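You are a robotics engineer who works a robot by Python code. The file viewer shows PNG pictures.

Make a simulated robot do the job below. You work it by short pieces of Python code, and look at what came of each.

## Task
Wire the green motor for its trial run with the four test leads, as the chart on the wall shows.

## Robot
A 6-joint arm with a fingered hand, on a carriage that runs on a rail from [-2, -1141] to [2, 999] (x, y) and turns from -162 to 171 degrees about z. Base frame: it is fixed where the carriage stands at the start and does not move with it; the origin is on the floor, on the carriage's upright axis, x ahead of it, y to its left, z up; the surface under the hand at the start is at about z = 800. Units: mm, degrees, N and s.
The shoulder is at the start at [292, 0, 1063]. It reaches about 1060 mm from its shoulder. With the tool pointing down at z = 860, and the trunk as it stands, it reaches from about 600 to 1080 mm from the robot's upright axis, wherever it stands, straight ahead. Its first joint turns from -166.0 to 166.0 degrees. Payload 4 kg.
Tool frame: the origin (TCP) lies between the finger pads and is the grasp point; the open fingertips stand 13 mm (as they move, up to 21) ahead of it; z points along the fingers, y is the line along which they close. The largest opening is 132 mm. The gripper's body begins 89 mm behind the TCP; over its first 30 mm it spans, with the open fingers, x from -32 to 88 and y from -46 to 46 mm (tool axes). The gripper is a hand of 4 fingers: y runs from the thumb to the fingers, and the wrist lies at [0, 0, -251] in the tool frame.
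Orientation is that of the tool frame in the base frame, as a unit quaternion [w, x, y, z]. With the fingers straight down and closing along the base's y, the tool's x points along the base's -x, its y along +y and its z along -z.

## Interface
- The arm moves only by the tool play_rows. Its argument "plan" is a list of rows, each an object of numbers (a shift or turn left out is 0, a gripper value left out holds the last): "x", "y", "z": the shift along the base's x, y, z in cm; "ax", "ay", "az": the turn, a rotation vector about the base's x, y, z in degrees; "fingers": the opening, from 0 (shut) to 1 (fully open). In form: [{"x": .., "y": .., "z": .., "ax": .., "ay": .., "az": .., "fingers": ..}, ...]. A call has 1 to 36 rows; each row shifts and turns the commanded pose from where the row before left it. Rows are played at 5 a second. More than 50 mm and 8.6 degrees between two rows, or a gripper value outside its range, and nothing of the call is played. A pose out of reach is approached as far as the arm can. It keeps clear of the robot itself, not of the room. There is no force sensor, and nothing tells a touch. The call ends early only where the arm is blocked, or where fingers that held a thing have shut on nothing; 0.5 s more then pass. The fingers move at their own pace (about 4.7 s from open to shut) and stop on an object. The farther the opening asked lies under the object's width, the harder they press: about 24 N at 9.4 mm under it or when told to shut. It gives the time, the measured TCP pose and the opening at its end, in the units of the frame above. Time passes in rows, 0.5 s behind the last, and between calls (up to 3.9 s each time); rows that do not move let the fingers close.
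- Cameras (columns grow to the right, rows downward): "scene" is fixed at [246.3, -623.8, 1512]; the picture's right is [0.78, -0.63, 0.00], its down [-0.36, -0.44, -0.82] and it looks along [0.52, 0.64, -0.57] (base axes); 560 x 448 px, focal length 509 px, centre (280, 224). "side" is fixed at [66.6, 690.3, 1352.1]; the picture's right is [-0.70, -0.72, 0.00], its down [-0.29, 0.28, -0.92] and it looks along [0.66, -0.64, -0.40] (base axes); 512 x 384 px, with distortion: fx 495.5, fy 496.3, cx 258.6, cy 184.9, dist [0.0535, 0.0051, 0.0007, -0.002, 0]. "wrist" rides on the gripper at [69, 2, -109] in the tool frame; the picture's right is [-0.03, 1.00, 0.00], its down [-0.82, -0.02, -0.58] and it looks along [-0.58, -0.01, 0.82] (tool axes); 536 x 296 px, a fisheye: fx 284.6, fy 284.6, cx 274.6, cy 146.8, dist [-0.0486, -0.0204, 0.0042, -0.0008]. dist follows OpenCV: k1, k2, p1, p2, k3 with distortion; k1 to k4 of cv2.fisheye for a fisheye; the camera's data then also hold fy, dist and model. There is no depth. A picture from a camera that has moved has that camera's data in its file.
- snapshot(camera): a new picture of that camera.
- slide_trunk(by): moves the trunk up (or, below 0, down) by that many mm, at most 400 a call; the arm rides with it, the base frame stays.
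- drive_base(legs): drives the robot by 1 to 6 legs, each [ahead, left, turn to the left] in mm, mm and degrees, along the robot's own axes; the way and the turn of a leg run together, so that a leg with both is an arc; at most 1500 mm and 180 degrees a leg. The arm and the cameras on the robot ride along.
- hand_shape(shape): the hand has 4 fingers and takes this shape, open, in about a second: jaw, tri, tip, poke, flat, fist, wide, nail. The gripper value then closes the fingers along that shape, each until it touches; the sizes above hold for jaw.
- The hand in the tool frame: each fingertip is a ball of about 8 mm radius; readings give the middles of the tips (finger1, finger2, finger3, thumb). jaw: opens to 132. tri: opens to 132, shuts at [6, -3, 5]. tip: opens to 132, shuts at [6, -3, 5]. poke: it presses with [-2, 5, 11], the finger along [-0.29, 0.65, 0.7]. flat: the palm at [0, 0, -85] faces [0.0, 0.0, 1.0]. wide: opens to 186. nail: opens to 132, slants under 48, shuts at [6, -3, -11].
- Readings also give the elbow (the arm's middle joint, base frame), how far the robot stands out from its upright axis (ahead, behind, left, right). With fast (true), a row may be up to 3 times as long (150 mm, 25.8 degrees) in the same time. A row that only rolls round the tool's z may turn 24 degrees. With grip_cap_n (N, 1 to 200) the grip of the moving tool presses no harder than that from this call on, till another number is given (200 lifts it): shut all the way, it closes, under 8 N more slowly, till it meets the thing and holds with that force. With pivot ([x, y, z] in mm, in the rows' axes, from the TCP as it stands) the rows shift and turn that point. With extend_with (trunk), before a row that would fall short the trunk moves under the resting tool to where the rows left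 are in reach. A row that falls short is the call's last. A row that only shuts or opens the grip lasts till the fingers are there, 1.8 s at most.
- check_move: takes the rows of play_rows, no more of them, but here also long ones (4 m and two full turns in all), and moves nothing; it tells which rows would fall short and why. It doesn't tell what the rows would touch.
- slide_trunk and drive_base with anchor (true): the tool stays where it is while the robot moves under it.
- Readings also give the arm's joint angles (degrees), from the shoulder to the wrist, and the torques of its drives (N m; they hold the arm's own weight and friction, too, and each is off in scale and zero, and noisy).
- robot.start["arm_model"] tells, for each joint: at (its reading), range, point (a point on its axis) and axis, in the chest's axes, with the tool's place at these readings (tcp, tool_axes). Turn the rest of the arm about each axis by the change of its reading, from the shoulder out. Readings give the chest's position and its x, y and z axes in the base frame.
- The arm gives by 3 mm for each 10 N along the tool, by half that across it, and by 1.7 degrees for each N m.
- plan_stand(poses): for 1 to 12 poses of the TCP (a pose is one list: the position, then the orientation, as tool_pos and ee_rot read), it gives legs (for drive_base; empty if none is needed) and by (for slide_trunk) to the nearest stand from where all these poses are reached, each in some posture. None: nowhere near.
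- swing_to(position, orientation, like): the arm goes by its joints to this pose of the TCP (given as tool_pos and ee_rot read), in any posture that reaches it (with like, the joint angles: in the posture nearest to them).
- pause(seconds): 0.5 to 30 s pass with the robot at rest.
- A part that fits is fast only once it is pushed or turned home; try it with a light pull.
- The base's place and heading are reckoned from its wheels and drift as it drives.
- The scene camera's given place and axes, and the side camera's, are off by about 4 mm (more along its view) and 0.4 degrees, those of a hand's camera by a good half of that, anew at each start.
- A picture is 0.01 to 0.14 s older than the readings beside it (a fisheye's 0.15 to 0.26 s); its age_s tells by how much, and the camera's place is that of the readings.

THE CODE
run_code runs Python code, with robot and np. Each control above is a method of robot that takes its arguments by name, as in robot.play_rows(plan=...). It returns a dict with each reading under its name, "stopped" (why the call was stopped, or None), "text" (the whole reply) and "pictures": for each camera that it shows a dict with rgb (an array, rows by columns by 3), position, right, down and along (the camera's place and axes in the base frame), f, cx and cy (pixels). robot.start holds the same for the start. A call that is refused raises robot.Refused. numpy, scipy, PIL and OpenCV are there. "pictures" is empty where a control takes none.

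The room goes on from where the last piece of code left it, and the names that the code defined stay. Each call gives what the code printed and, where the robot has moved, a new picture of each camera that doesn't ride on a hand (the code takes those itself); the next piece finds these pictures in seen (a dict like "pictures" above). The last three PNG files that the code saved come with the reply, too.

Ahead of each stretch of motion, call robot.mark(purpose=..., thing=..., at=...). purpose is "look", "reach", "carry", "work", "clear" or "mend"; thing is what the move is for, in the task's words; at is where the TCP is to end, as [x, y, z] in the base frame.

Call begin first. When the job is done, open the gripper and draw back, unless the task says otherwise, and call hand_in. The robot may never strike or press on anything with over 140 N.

Request:
begin()

```text
The code runs in /workdir/runs/start0.
clock: 0.0
tool_pos: [589.4, -24.2, 1140.5]
ee_rot: [0.0, 0.0, 1.0, 0.0]
opening: 131.7
shape: jaw
fingertips: [[17.4, 73.9, 4.5], [-18.4, 74.1, 4.8], [-17.6, -74.4, 4.8], [18.0, -73.6, 4.7]]
joint angles: [4.7, -14.5, 0.0, 124.6, 0.0, 69.9, -94.7]
joint torques: [-0.23, -4.95, 0.39, -10.22, 0.01, -0.01, 0.16]
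elbow: [225.7, 6.6, 1484.5]
trunk travel left (down, up): [-379.0, 249.0]
robot x, y, heading: [0.4, 1.6, -0.1]
stands out: [635.0, 300.0, 1230.0, 1371.0]
chest position: [290.4, 0.1, 1063.6]
chest axes: [[1.0, 0.0, 0.0], [0.0, 1.0, 0.0], [0.0, 0.0, 1.0]]
at 0 s; pictures: scene, side
```

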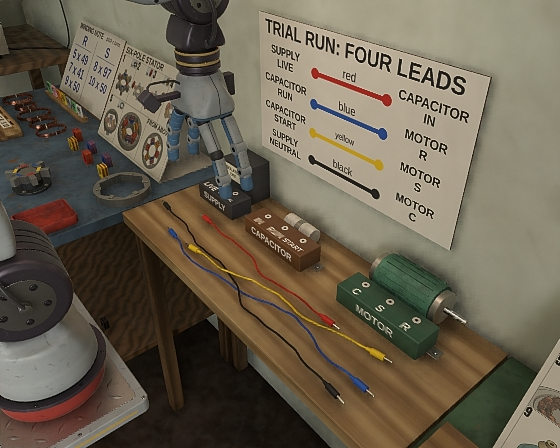

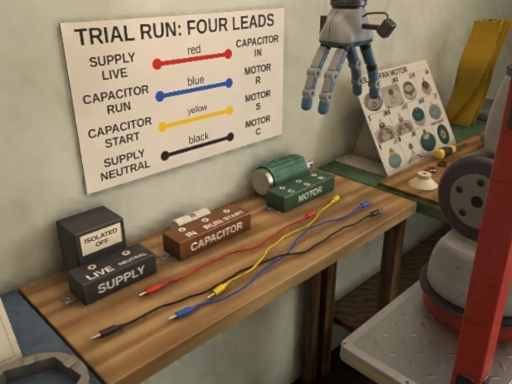

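```python
from PIL import Image
import cv2, json
print(robot.start.keys())
for k,v in robot.start.items():
    if k not in('pictures','text'): print(k,v)
for k,v in robot.start['pictures'].items():
    print(k,{a:b for a,b in v.items() if a!='rgb'})
r=robot.snapshot(camera='wrist')
print(r['text'])
w=r['pictures']['wrist']
print({a:b for a,b in w.items() if a!='rgb'})
def save(img,name,s=2,box=None):
    if box: img=img[box[1]:box[3],box[0]:box[2]]
    Image.fromarray(cv2.resize(np.ascontiguousarray(img),None,fx=s,fy=s,interpolation=cv2.INTER_CUBIC)).save(name)
save(w['rgb'],'w.png',2.5)
save(robot.start['pictures']['scene']['rgb'],'s.png',4,(130,150,480,430))
save(robot.start['pictures']['side']['rgb'],'d.png',4,(40,140,400,360))
```

```text
dict_keys(['stopped', 'text', 'clock', 'tool_pos', 'ee_rot', 'opening', 'shape', 'fingertips', 'joint angles', 'joint torques', 'elbow', 'trunk travel left (down, up)', 'robot x, y, heading', 'stands out', 'chest position', 'chest axes', 'pictures', 'arm_model'])
stopped None
clock 0.0
tool_pos [589.4, -24.2, 1140.5]
ee_rot [0.0, 0.0, 1.0, 0.0]
opening 131.7
shape jaw
fingertips [[17.4, 73.9, 4.5], [-18.4, 74.1, 4.8], [-17.6, -74.4, 4.8], [18.0, -73.6, 4.7]]
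joint angles [4.7, -14.5, 0.0, 124.6, 0.0, 69.9, -94.7]
joint torques [-0.23, -4.95, 0.39, -10.22, 0.01, -0.01, 0.16]
elbow [225.7, 6.6, 1484.5]
trunk travel left (down, up) [-379.0, 249.0]
robot x, y, heading [0.4, 1.6, -0.1]
stands out [635.0, 300.0, 1230.0, 1371.0]
chest position [290.4, 0.1, 1063.6]
chest axes [[1.0, 0.0, 0.0], [0.0, 1.0, 0.0], [0.0, 0.0, 1.0]]
arm_model {'at': [4.69, -14.54, 0.0, 124.63, 0.0, 69.91, -94.69], 'range': [[-164.0, 164.0], [-84.0, 118.0], [0.0, 0.0], [2.0, 147.0], [-164.0, 164.0], [-115.0, 115.0], [-172.0, 172.0]], 'point': [[0.0, 0.0, -162.5], [0.0, 0.0, 0.0], [-31.8, 2.6, 123.1], [-67.5, 5.5, 420.5], [58.9, -4.8, 416.8], [298.2, -24.5, 329.0], [298.2, -24.5, 259.0]], 'axis': [[0.0, 0.0, -1.0], [0.0817, 0.9967, 0.0], [0.0, 0.0, 0.0], [0.0817, 0.9967, 0.0], [0.9361, -0.0768, -0.3434], [0.0817, 0.9967, 0.0], [0.0001, -0.0001, -1.0]], 'slides': [False, False, False, False, False, False, False], 'tcp': [298.2, -24.5, 77.6], 'tool_axes': [[-1.0, 0.0, -0.0001], [0.0, 1.0, -0.0001], [0.0001, -0.0001, -1.0]]}
scene {'position': array([ 246.3, -623.8, 1512. ]), 'right': array([ 0.7772, -0.6293,  0.    ]), 'down': array([-0.3577, -0.4418, -0.8227]), 'along': array([ 0.5177,  0.6394, -0.5684]), 'f': 508.9, 'cx': 280.0, 'cy': 224.0, 'age_s': 0.063}
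wrist {'position': array([ 520.7,  -25. , 1249.8]), 'right': array([ 2.490e-02,  9.997e-01, -7.000e-04]), 'down': array([ 0.8166, -0.0199,  0.5768]), 'along': array([ 0.5767, -0.0149, -0.8169]), 'f': 284.6, 'cx': 274.6, 'cy': 146.8, 'fy': 284.6, 'dist': array([-0.0486, -0.0204,  0.0042, -0.0008]), 'model': 'fisheye', 'age_s': 0.252}
side {'position': array([  66.6,  690.3, 1352.1]), 'right': array([-0.6973, -0.7168,  0.    ]), 'down': array([-0.2864,  0.2786, -0.9167]), 'along': array([ 0.6571, -0.6392, -0.3995]), 'f': 495.5, 'cx': 258.6, 'cy': 184.9, 'fy': 496.3, 'dist': array([ 0.0535,  0.0051,  0.0007, -0.002 ,  0.    ]), 'model': 'radial', 'age_s': 0.053}
taken
{'position': array([ 520.7,  -25. , 1249.8]), 'right': array([ 2.490e-02,  9.997e-01, -7.000e-04]), 'down': array([ 0.8166, -0.0199,  0.5768]), 'along': array([ 0.5767, -0.0149, -0.8169]), 'f': 284.6, 'cx': 274.6, 'cy': 146.8, 'fy': 284.6, 'dist': array([-0.0486, -0.0204,  0.0042, -0.0008]), 'model': 'fisheye', 'age_s': 0.252}
at 0 s; pictures: w.png, s.png, d.png
```

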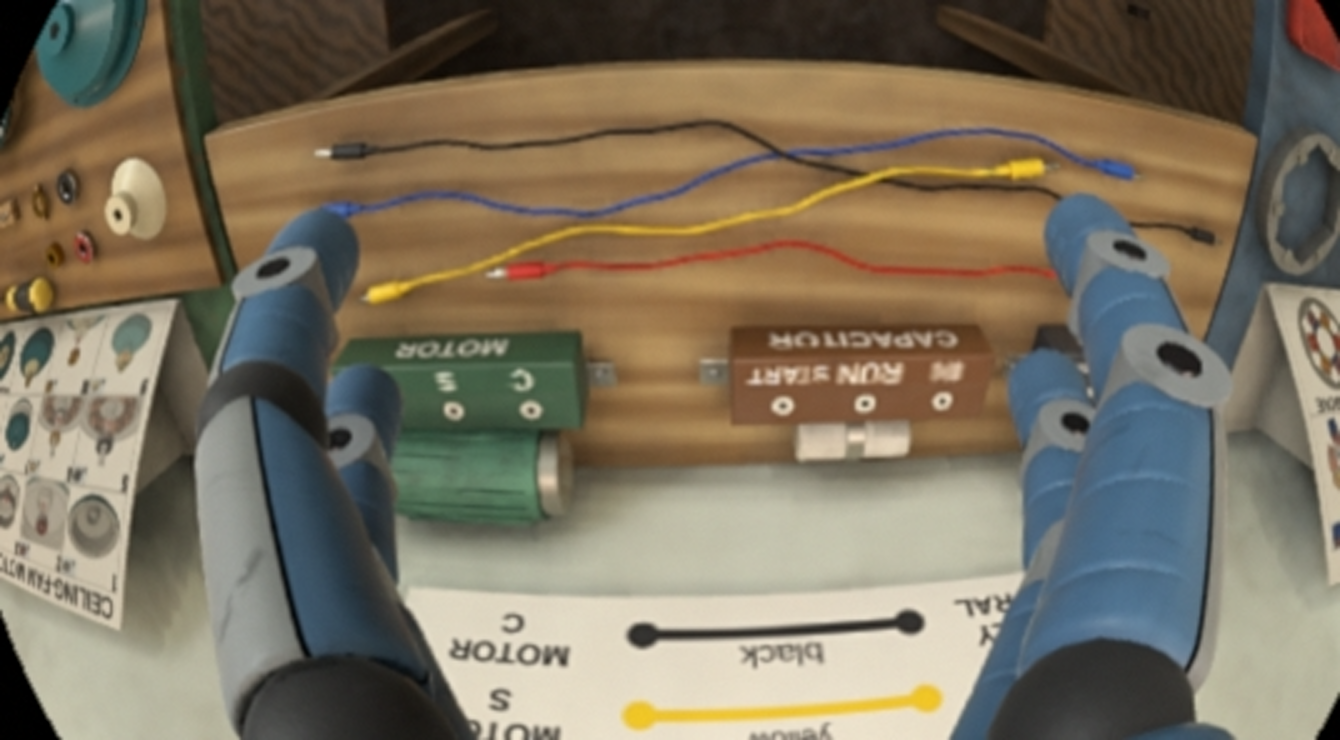

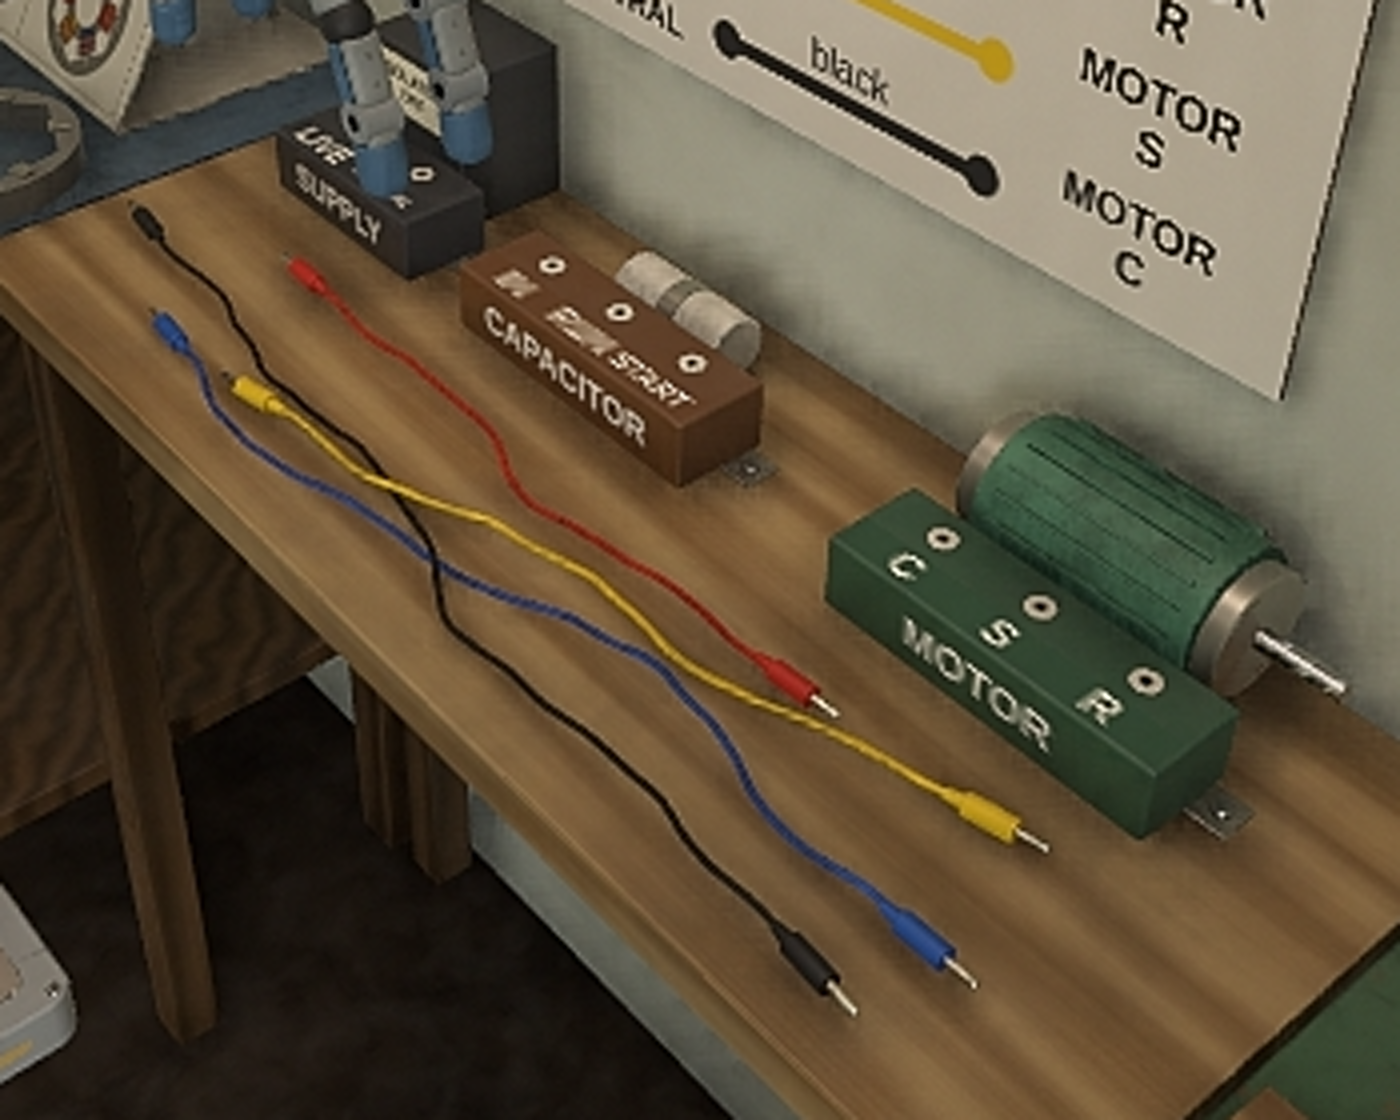

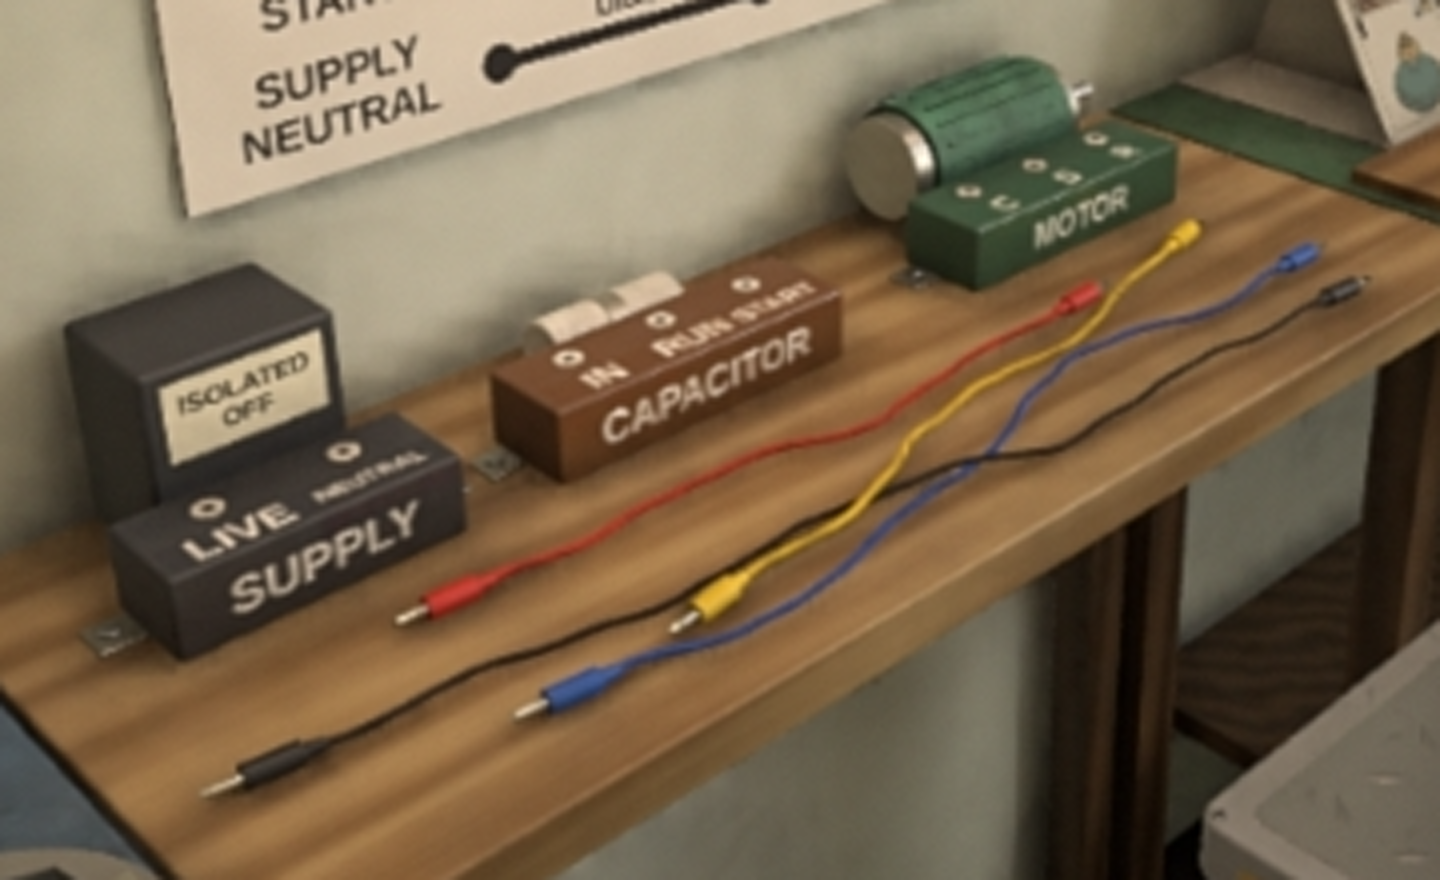

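```python
from scipy.spatial.transform import Rotation as Rot
from scipy.optimize import least_squares
np.set_printoptions(precision=2,suppress=True,linewidth=160)
def camR(c):
    R=np.array([c['right'],c['down'],c['along']],float)
    u,s,vt=np.linalg.svd(R); return u@vt
def K(c): return np.array([[c['f'],0,c['cx']],[0,c.get('fy',c['f']),c['cy']],[0,0,1.]])
def proj(c,P):
    P=np.atleast_2d(np.array(P,float)); X=(P-c['position'])@camR(c).T
    m=c.get('model')
    if m=='fisheye':
        r=np.hypot(X[:,0],X[:,1]); th=np.arctan2(r,X[:,2]); k=c['dist']
        td=th*(1+k[0]*th**2+k[1]*th**4+k[2]*th**6+k[3]*th**8)
        s=td/np.maximum(r,1e-9)
        return np.c_[c['cx']+c['f']*X[:,0]*s,c['cy']+c['fy']*X[:,1]*s]
    d=c['dist'] if m else np.zeros(5)
    return cv2.projectPoints(X.reshape(-1,1,3),np.zeros(3),np.zeros(3),K(c),np.array(d,float))[0].reshape(-1,2)
def ray(c,uv):
    uv=np.array(uv,float).reshape(1,1,2); m=c.get('model')
    if m=='fisheye': n=cv2.fisheye.undistortPoints(uv,K(c),np.array(c['dist'],float))[0,0]
    else: n=cv2.undistortPoints(uv,K(c),np.array(c['dist'],float) if m else np.zeros(5))[0,0]
    d=camR(c).T@np.array([n[0],n[1],1.]); return d/np.linalg.norm(d)
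def onz(c,uv,z):
    d=ray(c,uv); p=np.array(c['position']); return p+d*(z-p[2])/d[2]
def tri(obs):
    A=np.zeros((3,3));b=np.zeros(3)
    for c,uv in obs:
        d=ray(c,uv);M=np.eye(3)-np.outer(d,d);A+=M;b+=M@c['position']
    p=np.linalg.solve(A,b)
    r=least_squares(lambda p:np.concatenate([proj(c,p)[0]-uv for c,uv in obs]),p)
    return r.x,r.fun
S0=robot.start['pictures']['scene'];D0=robot.start['pictures']['side'];W0=w
fs=lambda u,v:np.array([130+(u+.5)/4-.5,150+(v+.5)/4-.5])
fd=lambda u,v:np.array([40+(u+.5)/4-.5,140+(v+.5)/4-.5])
fw=lambda u,v:np.array([(u+.5)/2.5-.5,(v+.5)/2.5-.5])
F={'LIVE':(None,(207,508),None),
'NEUT':((422,174),(343,451),None),
'IN':((552,264),(568,357),(942,401)),
'RUN':((619,312),(660,320),(865,403)),
'START':((692,363),(746,284),(783,405)),
'C':((941,538),(967,191),(531,409)),
'S':((1040,607),(1035,164),(454,410)),
'R':((1146,680),(1096,139),None),
'redL_tip':((284,255),(396,621),None),
'redR_tip':((838,715),(1112,284),(486,274)),
'yelL_tip':((222,373),(670,631),(1058,167)),
'yelR_tip':((1048,849),(1206,219),(360,299)),
'bluL_tip':((152,311),(514,715),(1142,176)),
'bluR_tip':((976,987),(1328,245),None),
'blkL_tip':((130,202),(202,794),None),
'blkR_tip':((856,1014),(1372,278),(315,153)),
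'redL':((305,274),(455,597),None),
'redR':((790,683),(1082,297),(526,271)),
'yelL':((253,393),(717,597),(1025,169)),
'yelR':((990,818),(1185,236),(386,291)),
'bluL':((169,332),(575,689),(1119,170)),
'bluR':((927,942),(1302,256),None),
'blkL':((146,223),(270,764),(1203,235)),
'blkR':((813,965),(1346,290),(348,151)),
'capFR':((682,425),(840,291),(733,362)),
'capFRb':((680,486),(841,355),(731,327)),
'capFL':((461,263),(556,402),(991,357)),
'motFL':((830,537),(977,232),(584,367)),
'motFR':((1155,772),(1177,141),None),
'motFRb':((1141,838),(1174,199),None),
'motFLb':((826,598),(976,290),(582,331)),
}
P0={}
for k,(a,b,c) in F.items():
    obs=[]
    if a: obs.append((S0,fs(*a)))
    if b: obs.append((D0,fd(*b)))
    if c: obs.append((W0,fw(*c)))
    if len(obs)>1:
        p,e=tri(obs);P0[k]=p;print(k,p,e)
print(onz(D0,fd(207,508),845))
```

```text
NEUT [844.09 294.94 848.79] [-0.48  1.28 -0.57 -0.89]
IN [842.93 161.3  848.59] [-0.63  2.18  0.21 -0.41  0.86  1.49]
RUN [842.75  99.6  848.26] [-0.68  2.19  0.29 -0.47  0.86  1.55]
START [842.58  37.51 848.62] [-0.92  2.14  0.32 -0.43  0.68  1.73]
C [ 842.29 -146.92  849.87] [-1.02  2.02  0.79 -0.47  0.83  2.14]
S [ 842.47 -209.07  850.1 ] [-1.24  1.95  0.19 -0.57  0.35  2.07]
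R [ 845.92 -269.94  850.93] [-0.41  0.9  -0.89 -1.17]
redL_tip [756.82 323.62 809.59] [-0.57  1.29 -0.61 -0.83]
redR_tip [ 748.1  -174.18  811.63] [-1.5   2.25 -0.17 -1.45  0.61  1.74]
yelL_tip [663.45 239.35 809.01] [-0.57  1.97 -0.1  -0.68  0.79  0.81]
yelR_tip [ 764.24 -286.39  811.3 ] [-1.9   1.81 -0.98 -0.34 -0.77  2.27]
bluL_tip [663.34 322.64 808.21] [-0.75  1.51  0.25 -0.15  0.62  1.3 ]
bluR_tip [ 690.47 -315.06  811.08] [-0.62  1.03 -1.31 -1.37]
blkL_tip [711.34 439.1  809.57] [-0.68  1.5  -0.61 -0.81]
blkR_tip [ 641.33 -293.11  811.26] [-1.8   1.56 -0.48 -0.9   0.04  2.05]
redL [753.73 294.97 810.46] [-0.76  1.7  -0.84 -1.13]
redR [ 746.4  -144.41  811.87] [-1.17  1.53 -0.02 -0.74  0.29  1.39]
yelL [666.41 209.63 811.27] [-0.57  1.83 -0.26 -0.78  0.63  0.6 ]
yelR [ 758.13 -259.24  811.29] [-1.54  1.78 -0.27 -0.81  0.1   1.97]
bluL [659.41 295.14 809.74] [-0.89  1.56 -0.35 -0.64  0.2   0.63]
bluR [ 690.78 -287.6   811.89] [-0.56  0.94 -1.15 -1.21]
blkL [707.45 410.89 808.73] [-0.7   1.61  0.05 -0.21  0.63  1.17]
blkR [ 643.42 -265.54  811.71] [-2.04  1.68 -1.06 -0.84 -0.4   1.92]
capFR [804.08   0.89 846.77] [-0.84  2.39  0.15 -1.06  0.87  1.39]
capFRb [802.8    1.32 805.47] [-1.35  2.41  0.26 -0.74  0.68  2.  ]
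capFL [803.65 195.1  849.21] [-0.04  1.84  1.08  0.42  1.54  1.92]
motFL [ 804.6  -107.06  846.58] [-1.66  1.06 -1.69 -0.31 -1.34  0.8 ]
motFR [ 806.31 -306.56  850.36] [-0.38  0.79 -0.85 -1.07]
motFRb [ 806.34 -306.81  808.31] [-0.46  0.89 -0.99 -1.18]
motFLb [ 802.05 -110.49  807.71] [-1.59  1.93 -0.02 -0.48  0.09  2.04]
[845.58 363.13 845.  ]
at 0 s; pictures: none, as the robot has not moved
```

```python
save(S0['rgb'],'a.png',6,(125,0,275,210))
save(D0['rgb'],'b.png',8,(285,0,410,125))
save(S0['rgb'],'c.png',12,(305,305,400,412))
print(robot.start['text'])
```

```text
clock: 0.0
tool_pos: [589.4, -24.2, 1140.5]
ee_rot: [0.0, 0.0, 1.0, 0.0]
opening: 131.7
shape: jaw
fingertips: [[17.4, 73.9, 4.5], [-18.4, 74.1, 4.8], [-17.6, -74.4, 4.8], [18.0, -73.6, 4.7]]
joint angles: [4.7, -14.5, 0.0, 124.6, 0.0, 69.9, -94.7]
joint torques: [-0.23, -4.95, 0.39, -10.22, 0.01, -0.01, 0.16]
elbow: [225.7, 6.6, 1484.5]
trunk travel left (down, up): [-379.0, 249.0]
robot x, y, heading: [0.4, 1.6, -0.1]
stands out: [635.0, 300.0, 1230.0, 1371.0]
chest position: [290.4, 0.1, 1063.6]
chest axes: [[1.0, 0.0, 0.0], [0.0, 1.0, 0.0], [0.0, 0.0, 1.0]]
at 0 s; pictures: a.png, b.png, c.png
```

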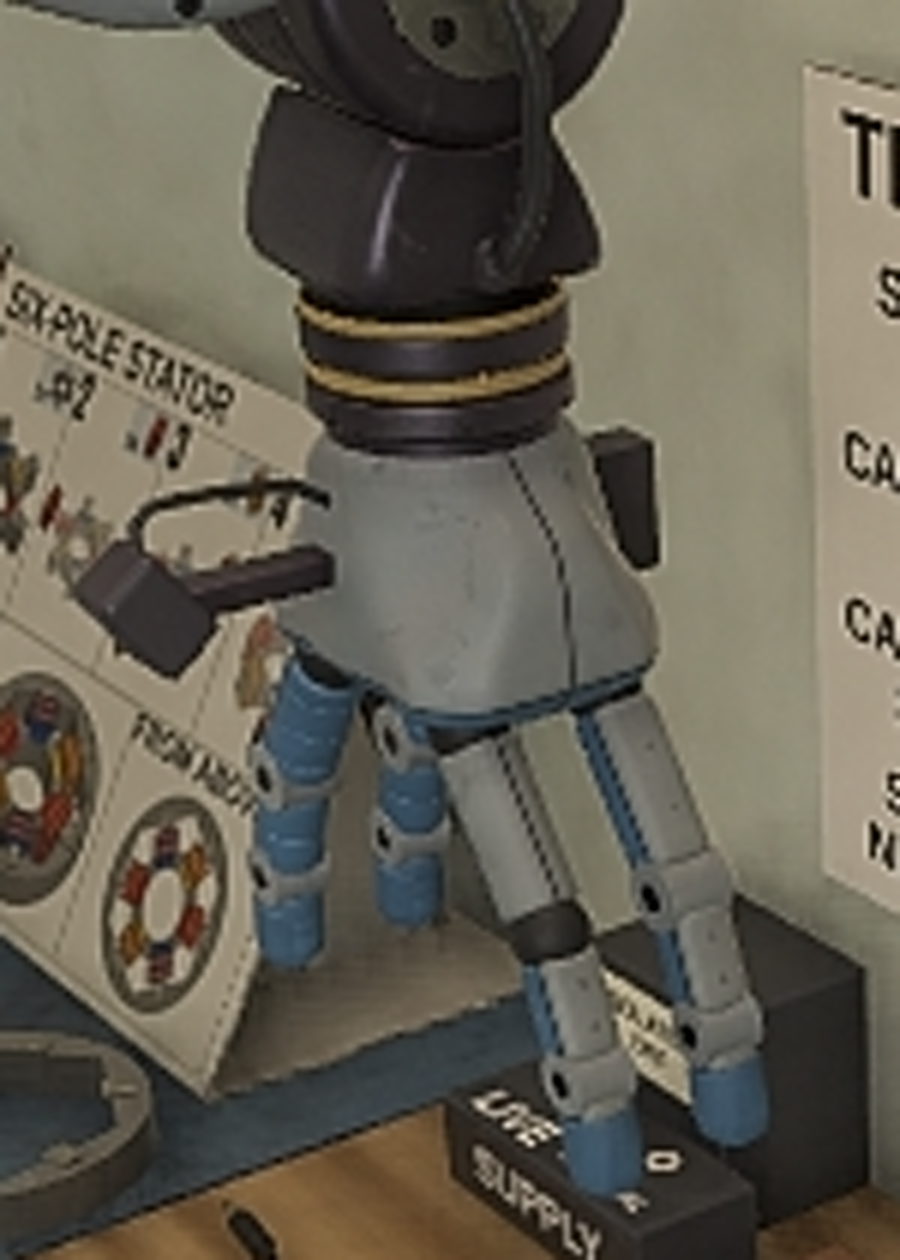

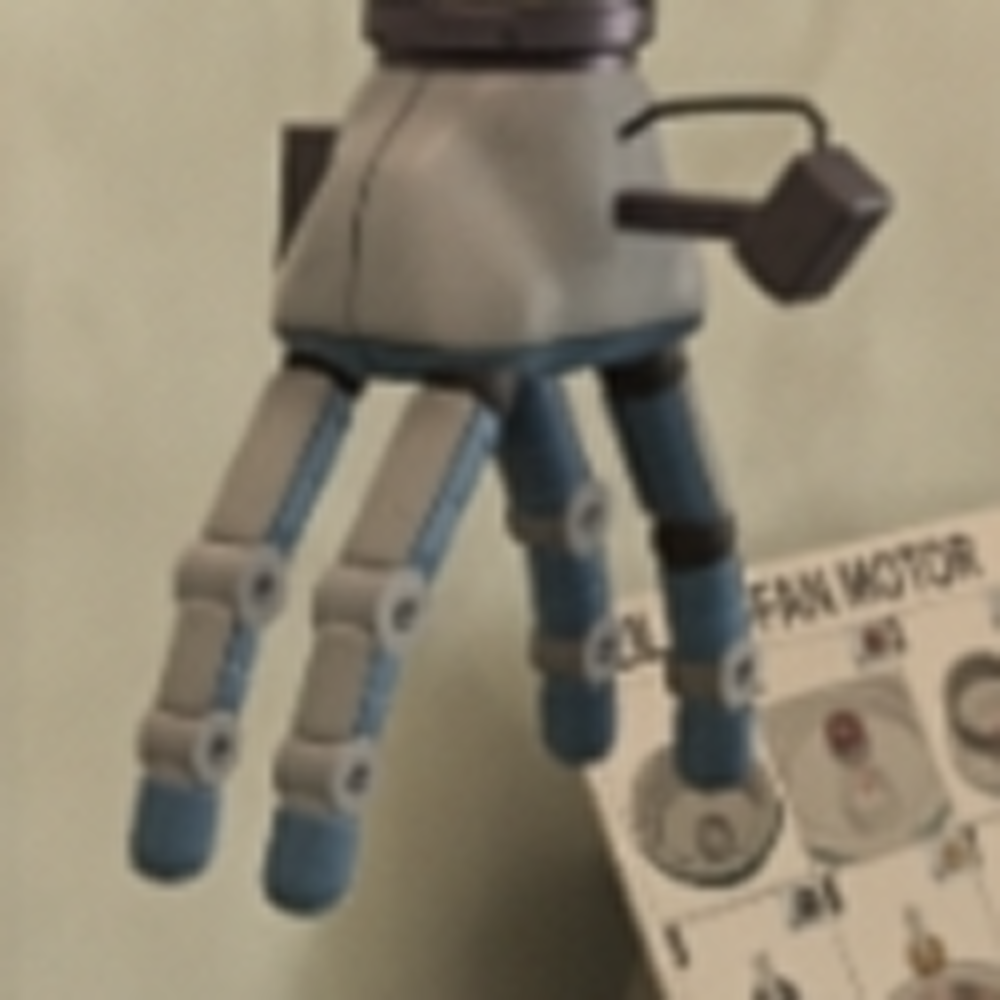

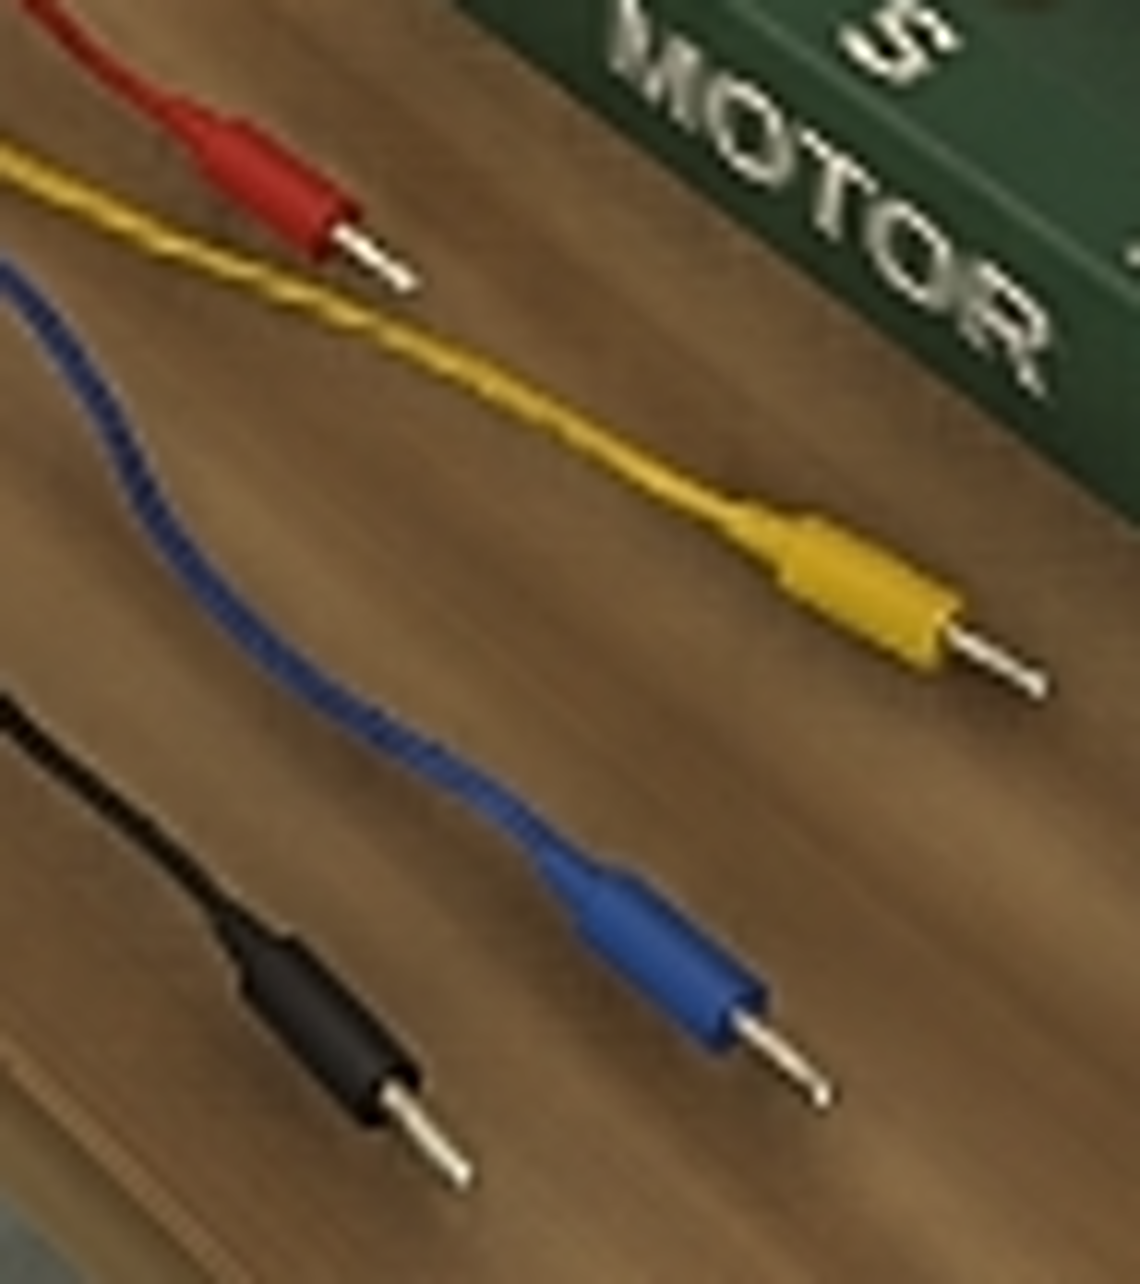

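```python
AM=robot.start['arm_model']
q0=np.array(AM['at']);PT=np.array(AM['point']);AX=np.array(AM['axis']);RG=np.array(AM['range'])
def fk(q,chest=np.array([290.4,0.1,1063.6]),Rc=np.eye(3),pts=False):
    R=np.eye(3);t=np.zeros(3);P=[]
    for i in range(7):
        P.append(R@PT[i]+t)
        if i==2: continue
        Ri=Rot.from_rotvec(AX[i]/np.linalg.norm(AX[i])*np.radians(q[i]-q0[i])).as_matrix()
        t=R@(PT[i]-Ri@PT[i])+t;R=R@Ri
    p=chest+Rc@(R@np.array(AM['tcp'])+t);Rt=Rc@R@np.array(AM['tool_axes']).T
    if pts: return p,Rt,[chest+Rc@x for x in P]
    return p,Rt
idx=[0,1,3,4,5,6]
def ik(p,R,qs,chest=np.array([290.4,0.1,1063.6]),Rc=np.eye(3)):
    def f(x):
        q=np.zeros(7);q[idx]=x;pp,RR=fk(q,chest,Rc)
        return np.r_[pp-p,200*Rot.from_matrix(RR@R.T).as_rotvec()]
    r=least_squares(f,np.array(qs)[idx],method='lm');q=np.zeros(7);q[idx]=r.x
    return q,np.abs(r.fun).max()
def Rpick(ang):  # pin direction angle in xy (deg); tool -x = pin dir
    x=-np.array([np.cos(np.radians(ang)),np.sin(np.radians(ang)),0]);z=np.array([0,0,-1.]);return np.c_[x,np.cross(z,x),z]
def Rins(psi,dip=0):
    h=np.array([np.cos(np.radians(psi)),np.sin(np.radians(psi)),0]);d=np.radians(dip)
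    z=h*np.cos(d)-np.array([0,0,1])*np.sin(d);x=h*np.sin(d)+np.array([0,0,1])*np.cos(d);return np.c_[x,np.cross(z,x),z]
fc=lambda u,v:np.array([305+(u+.5)/12-.5,305+(v+.5)/12-.5])
for n,pts in {'blk':[(222,910),(268,962),(392,1095),(468,1183)],'blu':[(545,850),(603,900),(738,1018),(828,1103)],'yel':[(727,512),(795,548),(943,633),(1046,690)],'red':[(165,105),(218,148),(333,232),(416,290)]}.items():
    Q=[onz(S0,fc(*p),809) for p in pts];print(n,[round(np.linalg.norm(Q[i+1]-Q[i]),1) for i in range(3)],np.linalg.norm(Q[1]-S0['position']))
print('width',np.hypot(767-712,995-1050)/12/509*((onz(S0,fc(738,1018),809)-S0['position'])@S0['along']))
print('table', onz(W0,fw(207,140),803),onz(W0,fw(1257,143),803),onz(W0,fw(700,70),803),onz(W0,fw(700,462),803))
print(onz(S0,(123,212),803),onz(S0,(507,358),803),onz(D0,(416,203),803),onz(D0,(20,290),803))
save(S0['rgb'],'a.png',2.5);save(D0['rgb'],'b.png',2.5)
```

```text
blk [np.float64(10.5), np.float64(26.6), np.float64(16.6)] 893.518868185943
blu [np.float64(11.2), np.float64(25.6), np.float64(17.2)] 905.3892551686982
yel [np.float64(11.5), np.float64(25.2), np.float64(16.9)] 951.5818648259568
red [np.float64(12.5), np.float64(25.0), np.float64(17.2)] 997.8489382214959
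width 10.71057764109581
table [ 610.27 -401.09  803.  ] [611.96 461.57 803.  ] [607.9  -19.49 803.  ] [934.94 -24.72 803.  ]
[616.12 466.04 803.  ] [ 941.87 -404.9   803.  ] [ 607.15 -395.81  803.  ] [929.25 465.02 803.  ]
at 0 s; pictures: a.png, b.png
```

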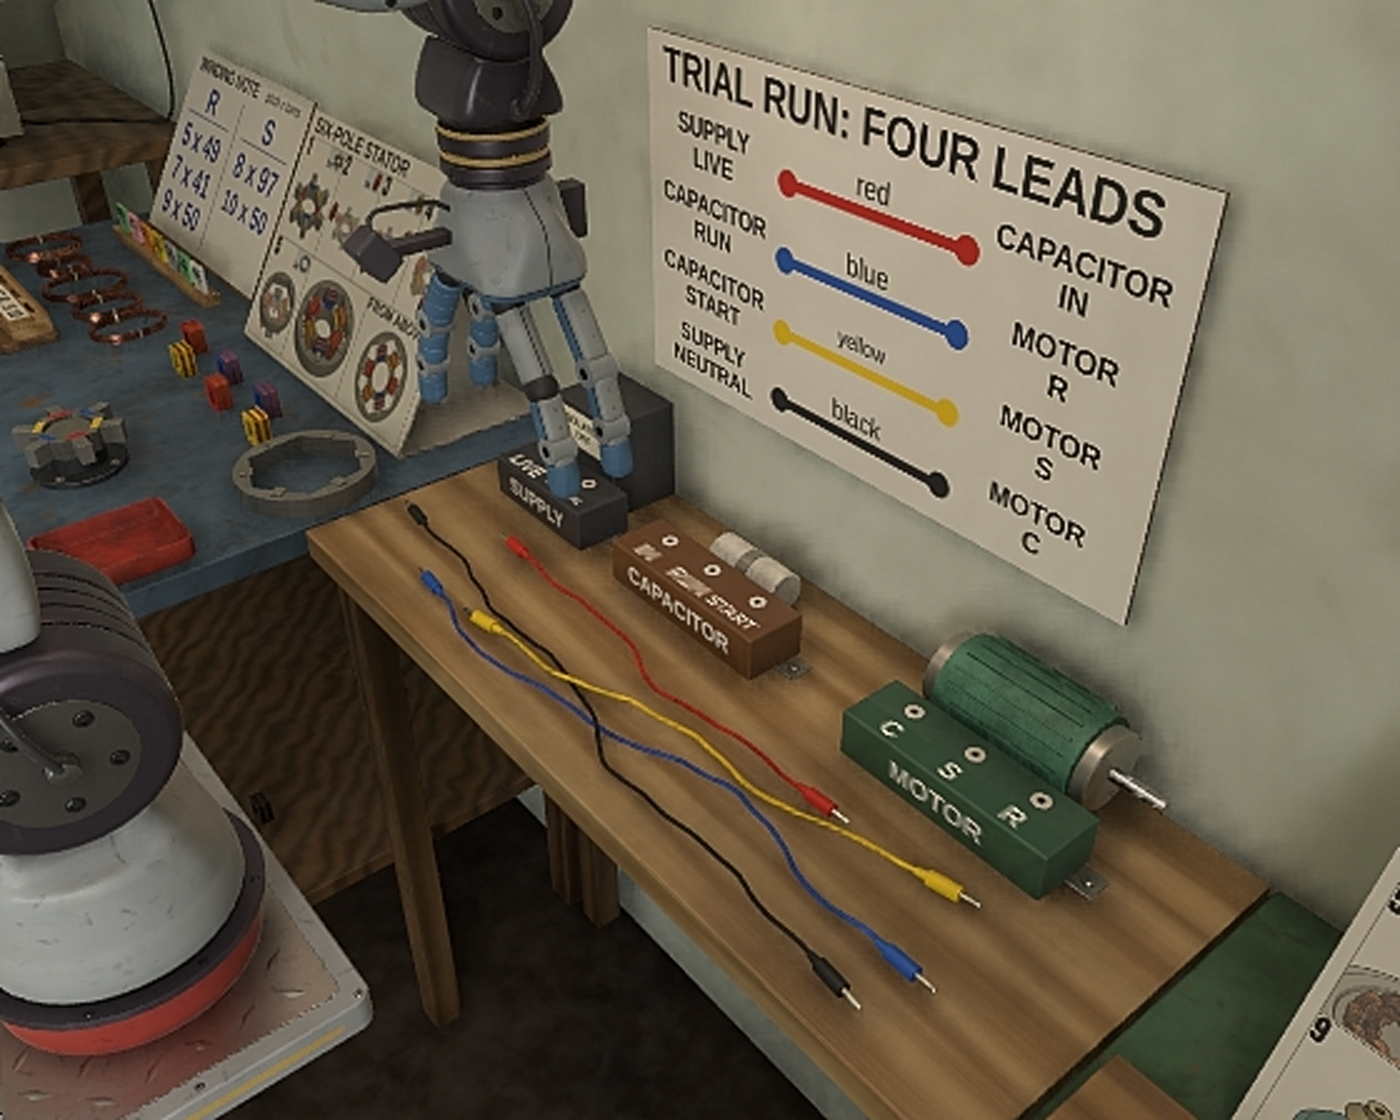

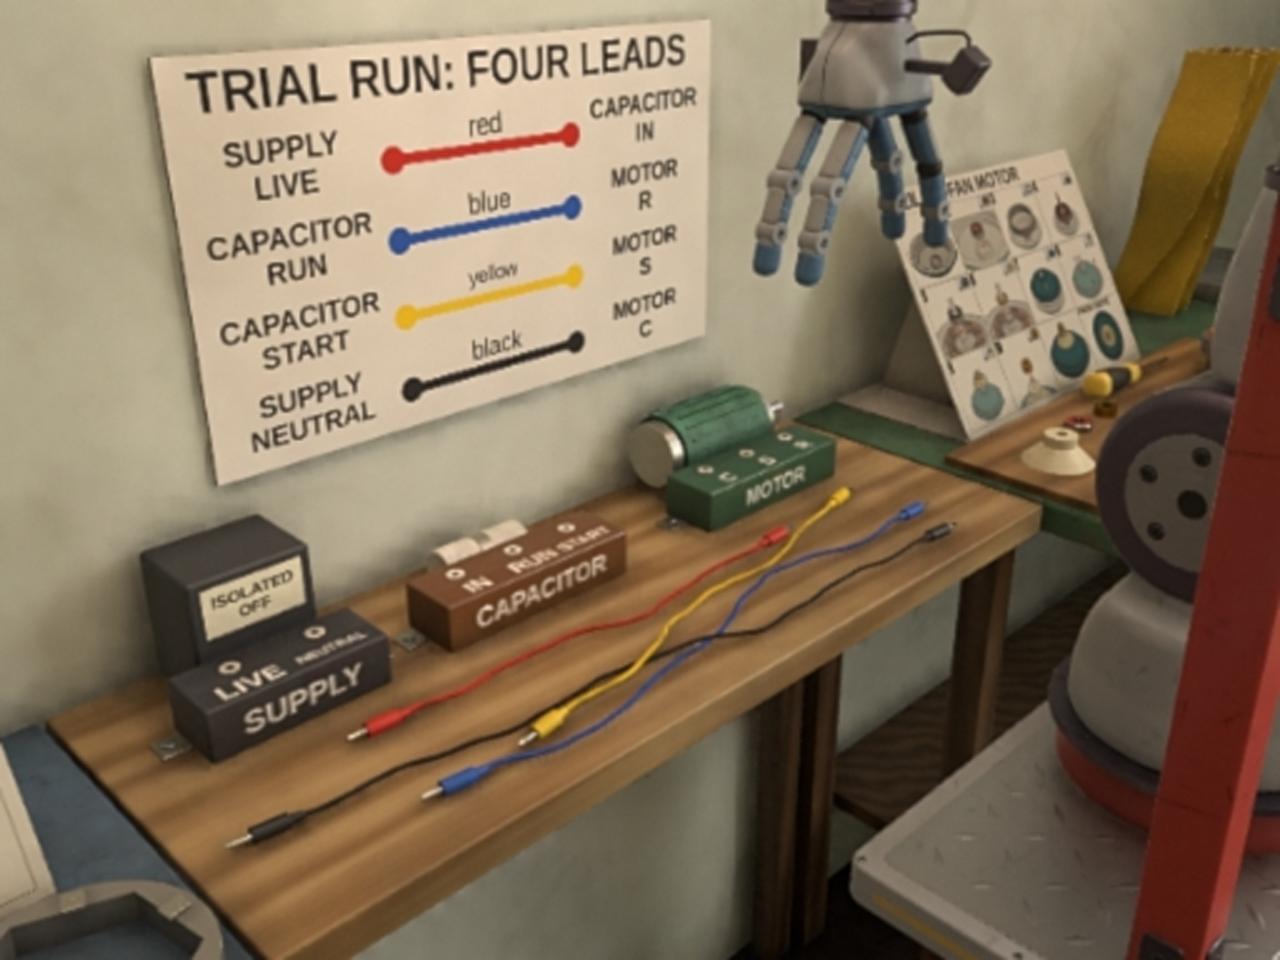

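```python
SOCK={'LIVE':360,'NEUT':295,'IN':161,'RUN':99.5,'START':37.5,'C':-147,'S':-209,'R':-271}
def inlim(q,m=0): return all(RG[i,0]+m<=q[i]<=RG[i,1]-m for i in idx)
def wrap(q):
    q=q.copy();q[[4,6]]=(q[[4,6]]+180)%360-180;return q
def both(p,R,chest):
    w=p-251*R[:,2];az=np.degrees(np.arctan2(w[1]-chest[1],w[0]-chest[0]))
    q,e=ik(p,R,[-az,40,0,120,30,-60,60],chest);q=wrap(q)
    q2=q.copy();q2[4]+=180;q2[5]*=-1;q2[6]+=180;return q,wrap(q2),e
for dz in (0,-370):
    ch=np.array([290.4,0.1,1063.6+dz]);print('trunk',dz)
    for n in ['redL','yelL','bluL','blkL','redR','yelR','bluR','blkR']:
        d=P0[n+'_tip']-P0[n];a=np.degrees(np.arctan2(d[1],d[0]));R=Rpick(a);p=P0[n]+R[:,0]*21;p[2]=810
        q,q2,e=both(p,R,ch);print(n,round(a),q if q[5]>0 else q2,round(e,2))
    for n,y in SOCK.items():
        for psi in (-20,0,20):
            R=Rins(psi);p=np.array([843,y,882.])+R[:,2]*5
            q,q2,e=both(p,R,ch);print(n,psi,q.round(),inlim(q),q2.round(),inlim(q2),round(e,2))
```

```text
trunk 0
redL 84 [ -30.71   40.38    0.    108.03    0.     31.6  -143.13] 0.0
yelL 96 [ -26.5    31.97    0.    128.4     0.01   19.63 -159.2 ] 0.0
bluL 82 [ -36.83   34.34    0.    122.44    0.     23.23 -135.04] 0.0
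blkL 82 [ -43.27   43.17    0.    101.62    0.     35.22 -128.88] 0.0
redR -87 [ 15.2   35.34   0.   120.     0.01  24.67 -18.48] 0.0
yelR -77 [ 27.28  39.14   0.   110.93   0.01  29.94 -39.98] 0.0
bluR -91 [ 33.65  36.07   0.   118.22   0.01  25.72 -33.02] 0.0
blkR -94 [ 34.63  32.52   0.   127.01   0.01  20.48 -30.32] 0.0
LIVE -20 [-54.  62.   0. 100.  75. -85.  73.] True [ -54.   62.    0.  100. -105.   85. -107.] True 0.0
LIVE 0 [-50.  59.   0. 114.  50. -85.  84.] True [ -50.   59.    0.  114. -130.   85.  -96.] True 0.0
LIVE 20 [-41.  58.   0. 122.  21. -89.  90.] True [ -41.   58.    0.  122. -159.   89.  -90.] True 0.0
NEUT -20 [-50.  60.   0. 109.  70. -86.  80.] True [ -50.   60.    0.  109. -110.   86. -100.] True 0.0
NEUT 0 [-44.  58.   0. 122.  44. -89.  89.] True [ -44.   58.    0.  122. -136.   89.  -91.] True 0.0
NEUT 20 [-33.  57.   0. 128.  13. -95.  91.] True [ -33.   57.    0.  128. -167.   95.  -89.] False 0.0
IN -20 [-37.  57.   0. 125.  57. -91.  92.] True [ -37.   57.    0.  125. -123.   91.  -88.] True 0.0
IN 0 [ -28.   57.    0.  134.   28. -100.   95.] True [ -28.   57.    0.  134. -152.  100.  -85.] True 0.0
IN 20 [ -13.   58.    0.  136.   -7. -104.   88.] True [-13.  58.   0. 136. 173. 104. -92.] False 0.0
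RUN -20 [-30.  57.   0. 130.  50. -95.  96.] True [ -30.   57.    0.  130. -130.   95.  -84.] True 0.0
RUN 0 [ -18.   58.    0.  137.   19. -104.   95.] True [ -18.   58.    0.  137. -161.  104.  -85.] True 0.0
RUN 20 [  -3.   58.    0.  137.  -18. -104.   85.] True [ -3.  58.   0. 137. 162. 104. -95.] True 0.0
START -20 [-21.  57.   0. 134.  41. -99.  98.] True [ -21.   57.    0.  134. -139.   99.  -82.] True 0.0
START 0 [  -7.   58.    0.  139.    7. -107.   92.] True [  -7.   58.    0.  139. -173.  107.  -88.] False 0.0
START 20 [   8.   58.    0.  137.  -29. -103.   83.] True [  8.  58.   0. 137. 151. 103. -97.] True 0.0
C -20 [  11.   58.    0.  136.    9. -104.   92.] True [  11.   58.    0.  136. -171.  104.  -88.] False 0.0
C 0 [  26.   57.    0.  135.  -26. -101.   85.] True [ 26.  57.   0. 135. 154. 101. -95.] True 0.0
C 20 [ 36.  57.   0. 126. -56. -92.  87.] True [ 36.  57.   0. 126. 124.  92. -93.] True 0.0
S -20 [  21.   57.    0.  134.   -1. -101.   90.] True [ 21.  57.   0. 134. 179. 101. -90.] False 0.0
S 0 [ 34.  57.   0. 130. -35. -96.  86.] True [ 34.  57.   0. 130. 145.  96. -94.] True 0.0
S 20 [ 42.  58.   0. 120. -62. -89.  92.] True [ 42.  58.   0. 120. 118.  89. -88.] True 0.0
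R -20 [ 30.  57.   0. 130. -10. -97.  89.] True [ 30.  57.   0. 130. 170.  97. -91.] False 0.0
R 0 [ 42.  57.   0. 124. -42. -91.  89.] True [ 42.  57.   0. 124. 138.  91. -91.] True 0.0
R 20 [ 48.  59.   0. 113. -68. -87.  98.] True [ 48.  59.   0. 113. 112.  87. -82.] True 0.0
trunk -370
redL 84 [ -30.71   16.55    0.     83.67   -0.     79.78 -143.13] 0.0
yelL 96 [ -26.5     1.14    0.    103.37   -0.     75.5  -159.2 ] 0.0
bluL 82 [ -36.83    5.79    0.     97.91   -0.     76.31 -135.04] 0.0
blkL 82 [ -43.27   21.25    0.     76.8    -0.     81.96 -128.88] 0.0
redR -87 [ 15.2    7.64   0.    95.6    0.01  76.76 -18.47] 0.0
yelR -77 [ 27.3   14.42   0.    86.67  -0.    78.92 -39.99] 0.0
bluR -91 [ 33.67   8.99   0.    93.91  -0.    77.12 -33.03] 0.0
blkR -94 [ 34.63   2.24   0.   102.11  -0.    75.65 -30.32] 0.0
LIVE -20 [-54.  25.   0.  99.  81. -77.  35.] True [ -54.   25.    0.   99.  -99.   77. -145.] True 0.0
LIVE 0 [-50.  16.   0. 113.  62. -60.  47.] True [ -50.   16.    0.  113. -118.   60. -133.] True 0.0
LIVE 20 [-41.  10.   0. 121.  29. -46.  69.] True [ -41.   10.    0.  121. -151.   46. -111.] True 0.0
NEUT -20 [-50.  19.   0. 109.  77. -74.  40.] True [ -50.   19.    0.  109. -103.   74. -140.] True 0.0
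NEUT 0 [-44.  11.   0. 121.  55. -58.  52.] True [ -44.   11.    0.  121. -125.   58. -128.] True 0.0
NEUT 20 [-33.   6.   0. 128.  19. -45.  76.] True [ -33.    6.    0.  128. -161.   45. -104.] True 0.0
IN -20 [-37.   8.   0. 124.  67. -67.  48.] True [ -37.    8.    0.  124. -113.   67. -132.] True 0.0
IN 0 [-28.   1.   0. 133.  37. -51.  65.] True [ -28.    1.    0.  133. -143.   51. -115.] True 0.0
IN 20 [-13.  -1.   0. 135.  -9. -45.  97.] True [-13.  -1.   0. 135. 171.  45. -83.] False 0.0
RUN -20 [-30.   4.   0. 130.  60. -62.  52.] True [ -30.    4.    0.  130. -120.   62. -128.] True 0.0
RUN 0 [-18.  -2.   0. 137.  25. -48.  73.] True [ -18.   -2.    0.  137. -155.   48. -107.] True 0.0
RUN 20 [ -3.  -2.   0. 137. -24. -47. 107.] True [ -3.  -2.   0. 137. 156.  47. -73.] True 0.0
START -20 [-21.   1.   0. 134.  51. -57.  56.] True [ -21.    1.    0.  134. -129.   57. -124.] True 0.0
START 0 [ -7.  -4.   0. 138.  10. -45.  83.] True [  -7.   -4.    0.  138. -170.   45.  -97.] False 0.0
START 20 [  8.  -1.   0. 136. -37. -51. 116.] True [  8.  -1.   0. 136. 143.  51. -64.] True 0.0
C -20 [ 11.  -1.   0. 136.  13. -45.  81.] True [  11.   -1.    0.  136. -167.   45.  -99.] False 0.0
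C 0 [ 26.   0.   0. 134. -34. -50. 114.] True [ 26.   0.   0. 134. 146.  50. -66.] True 0.0
C 20 [ 36.   7.   0. 126. -65. -66. 132.] True [ 36.   7.   0. 126. 115.  66. -48.] True 0.0
S -20 [ 21.   1.   0. 133.  -2. -44.  91.] True [ 21.   1.   0. 133. 178.  44. -89.] False 0.0
S 0 [ 34.   4.   0. 130. -45. -53. 120.] True [ 34.   4.   0. 130. 135.  53. -60.] True 0.0
S 20 [ 42.  12.   0. 120. -71. -70. 135.] True [ 42.  12.   0. 120. 109.  70. -45.] True 0.0
R -20 [ 30.   4.   0. 129. -15. -45. 100.] True [ 30.   4.   0. 129. 165.  45. -80.] False 0.0
R 0 [ 42.   9.   0. 124. -53. -56. 126.] True [ 42.   9.   0. 124. 127.  56. -54.] True 0.0
R 20 [ 48.  17.   0. 112. -76. -73. 139.] True [ 48.  17.   0. 112. 104.  73. -41.] True 0.0
at 0 s; pictures: none, as the robot has not moved
```

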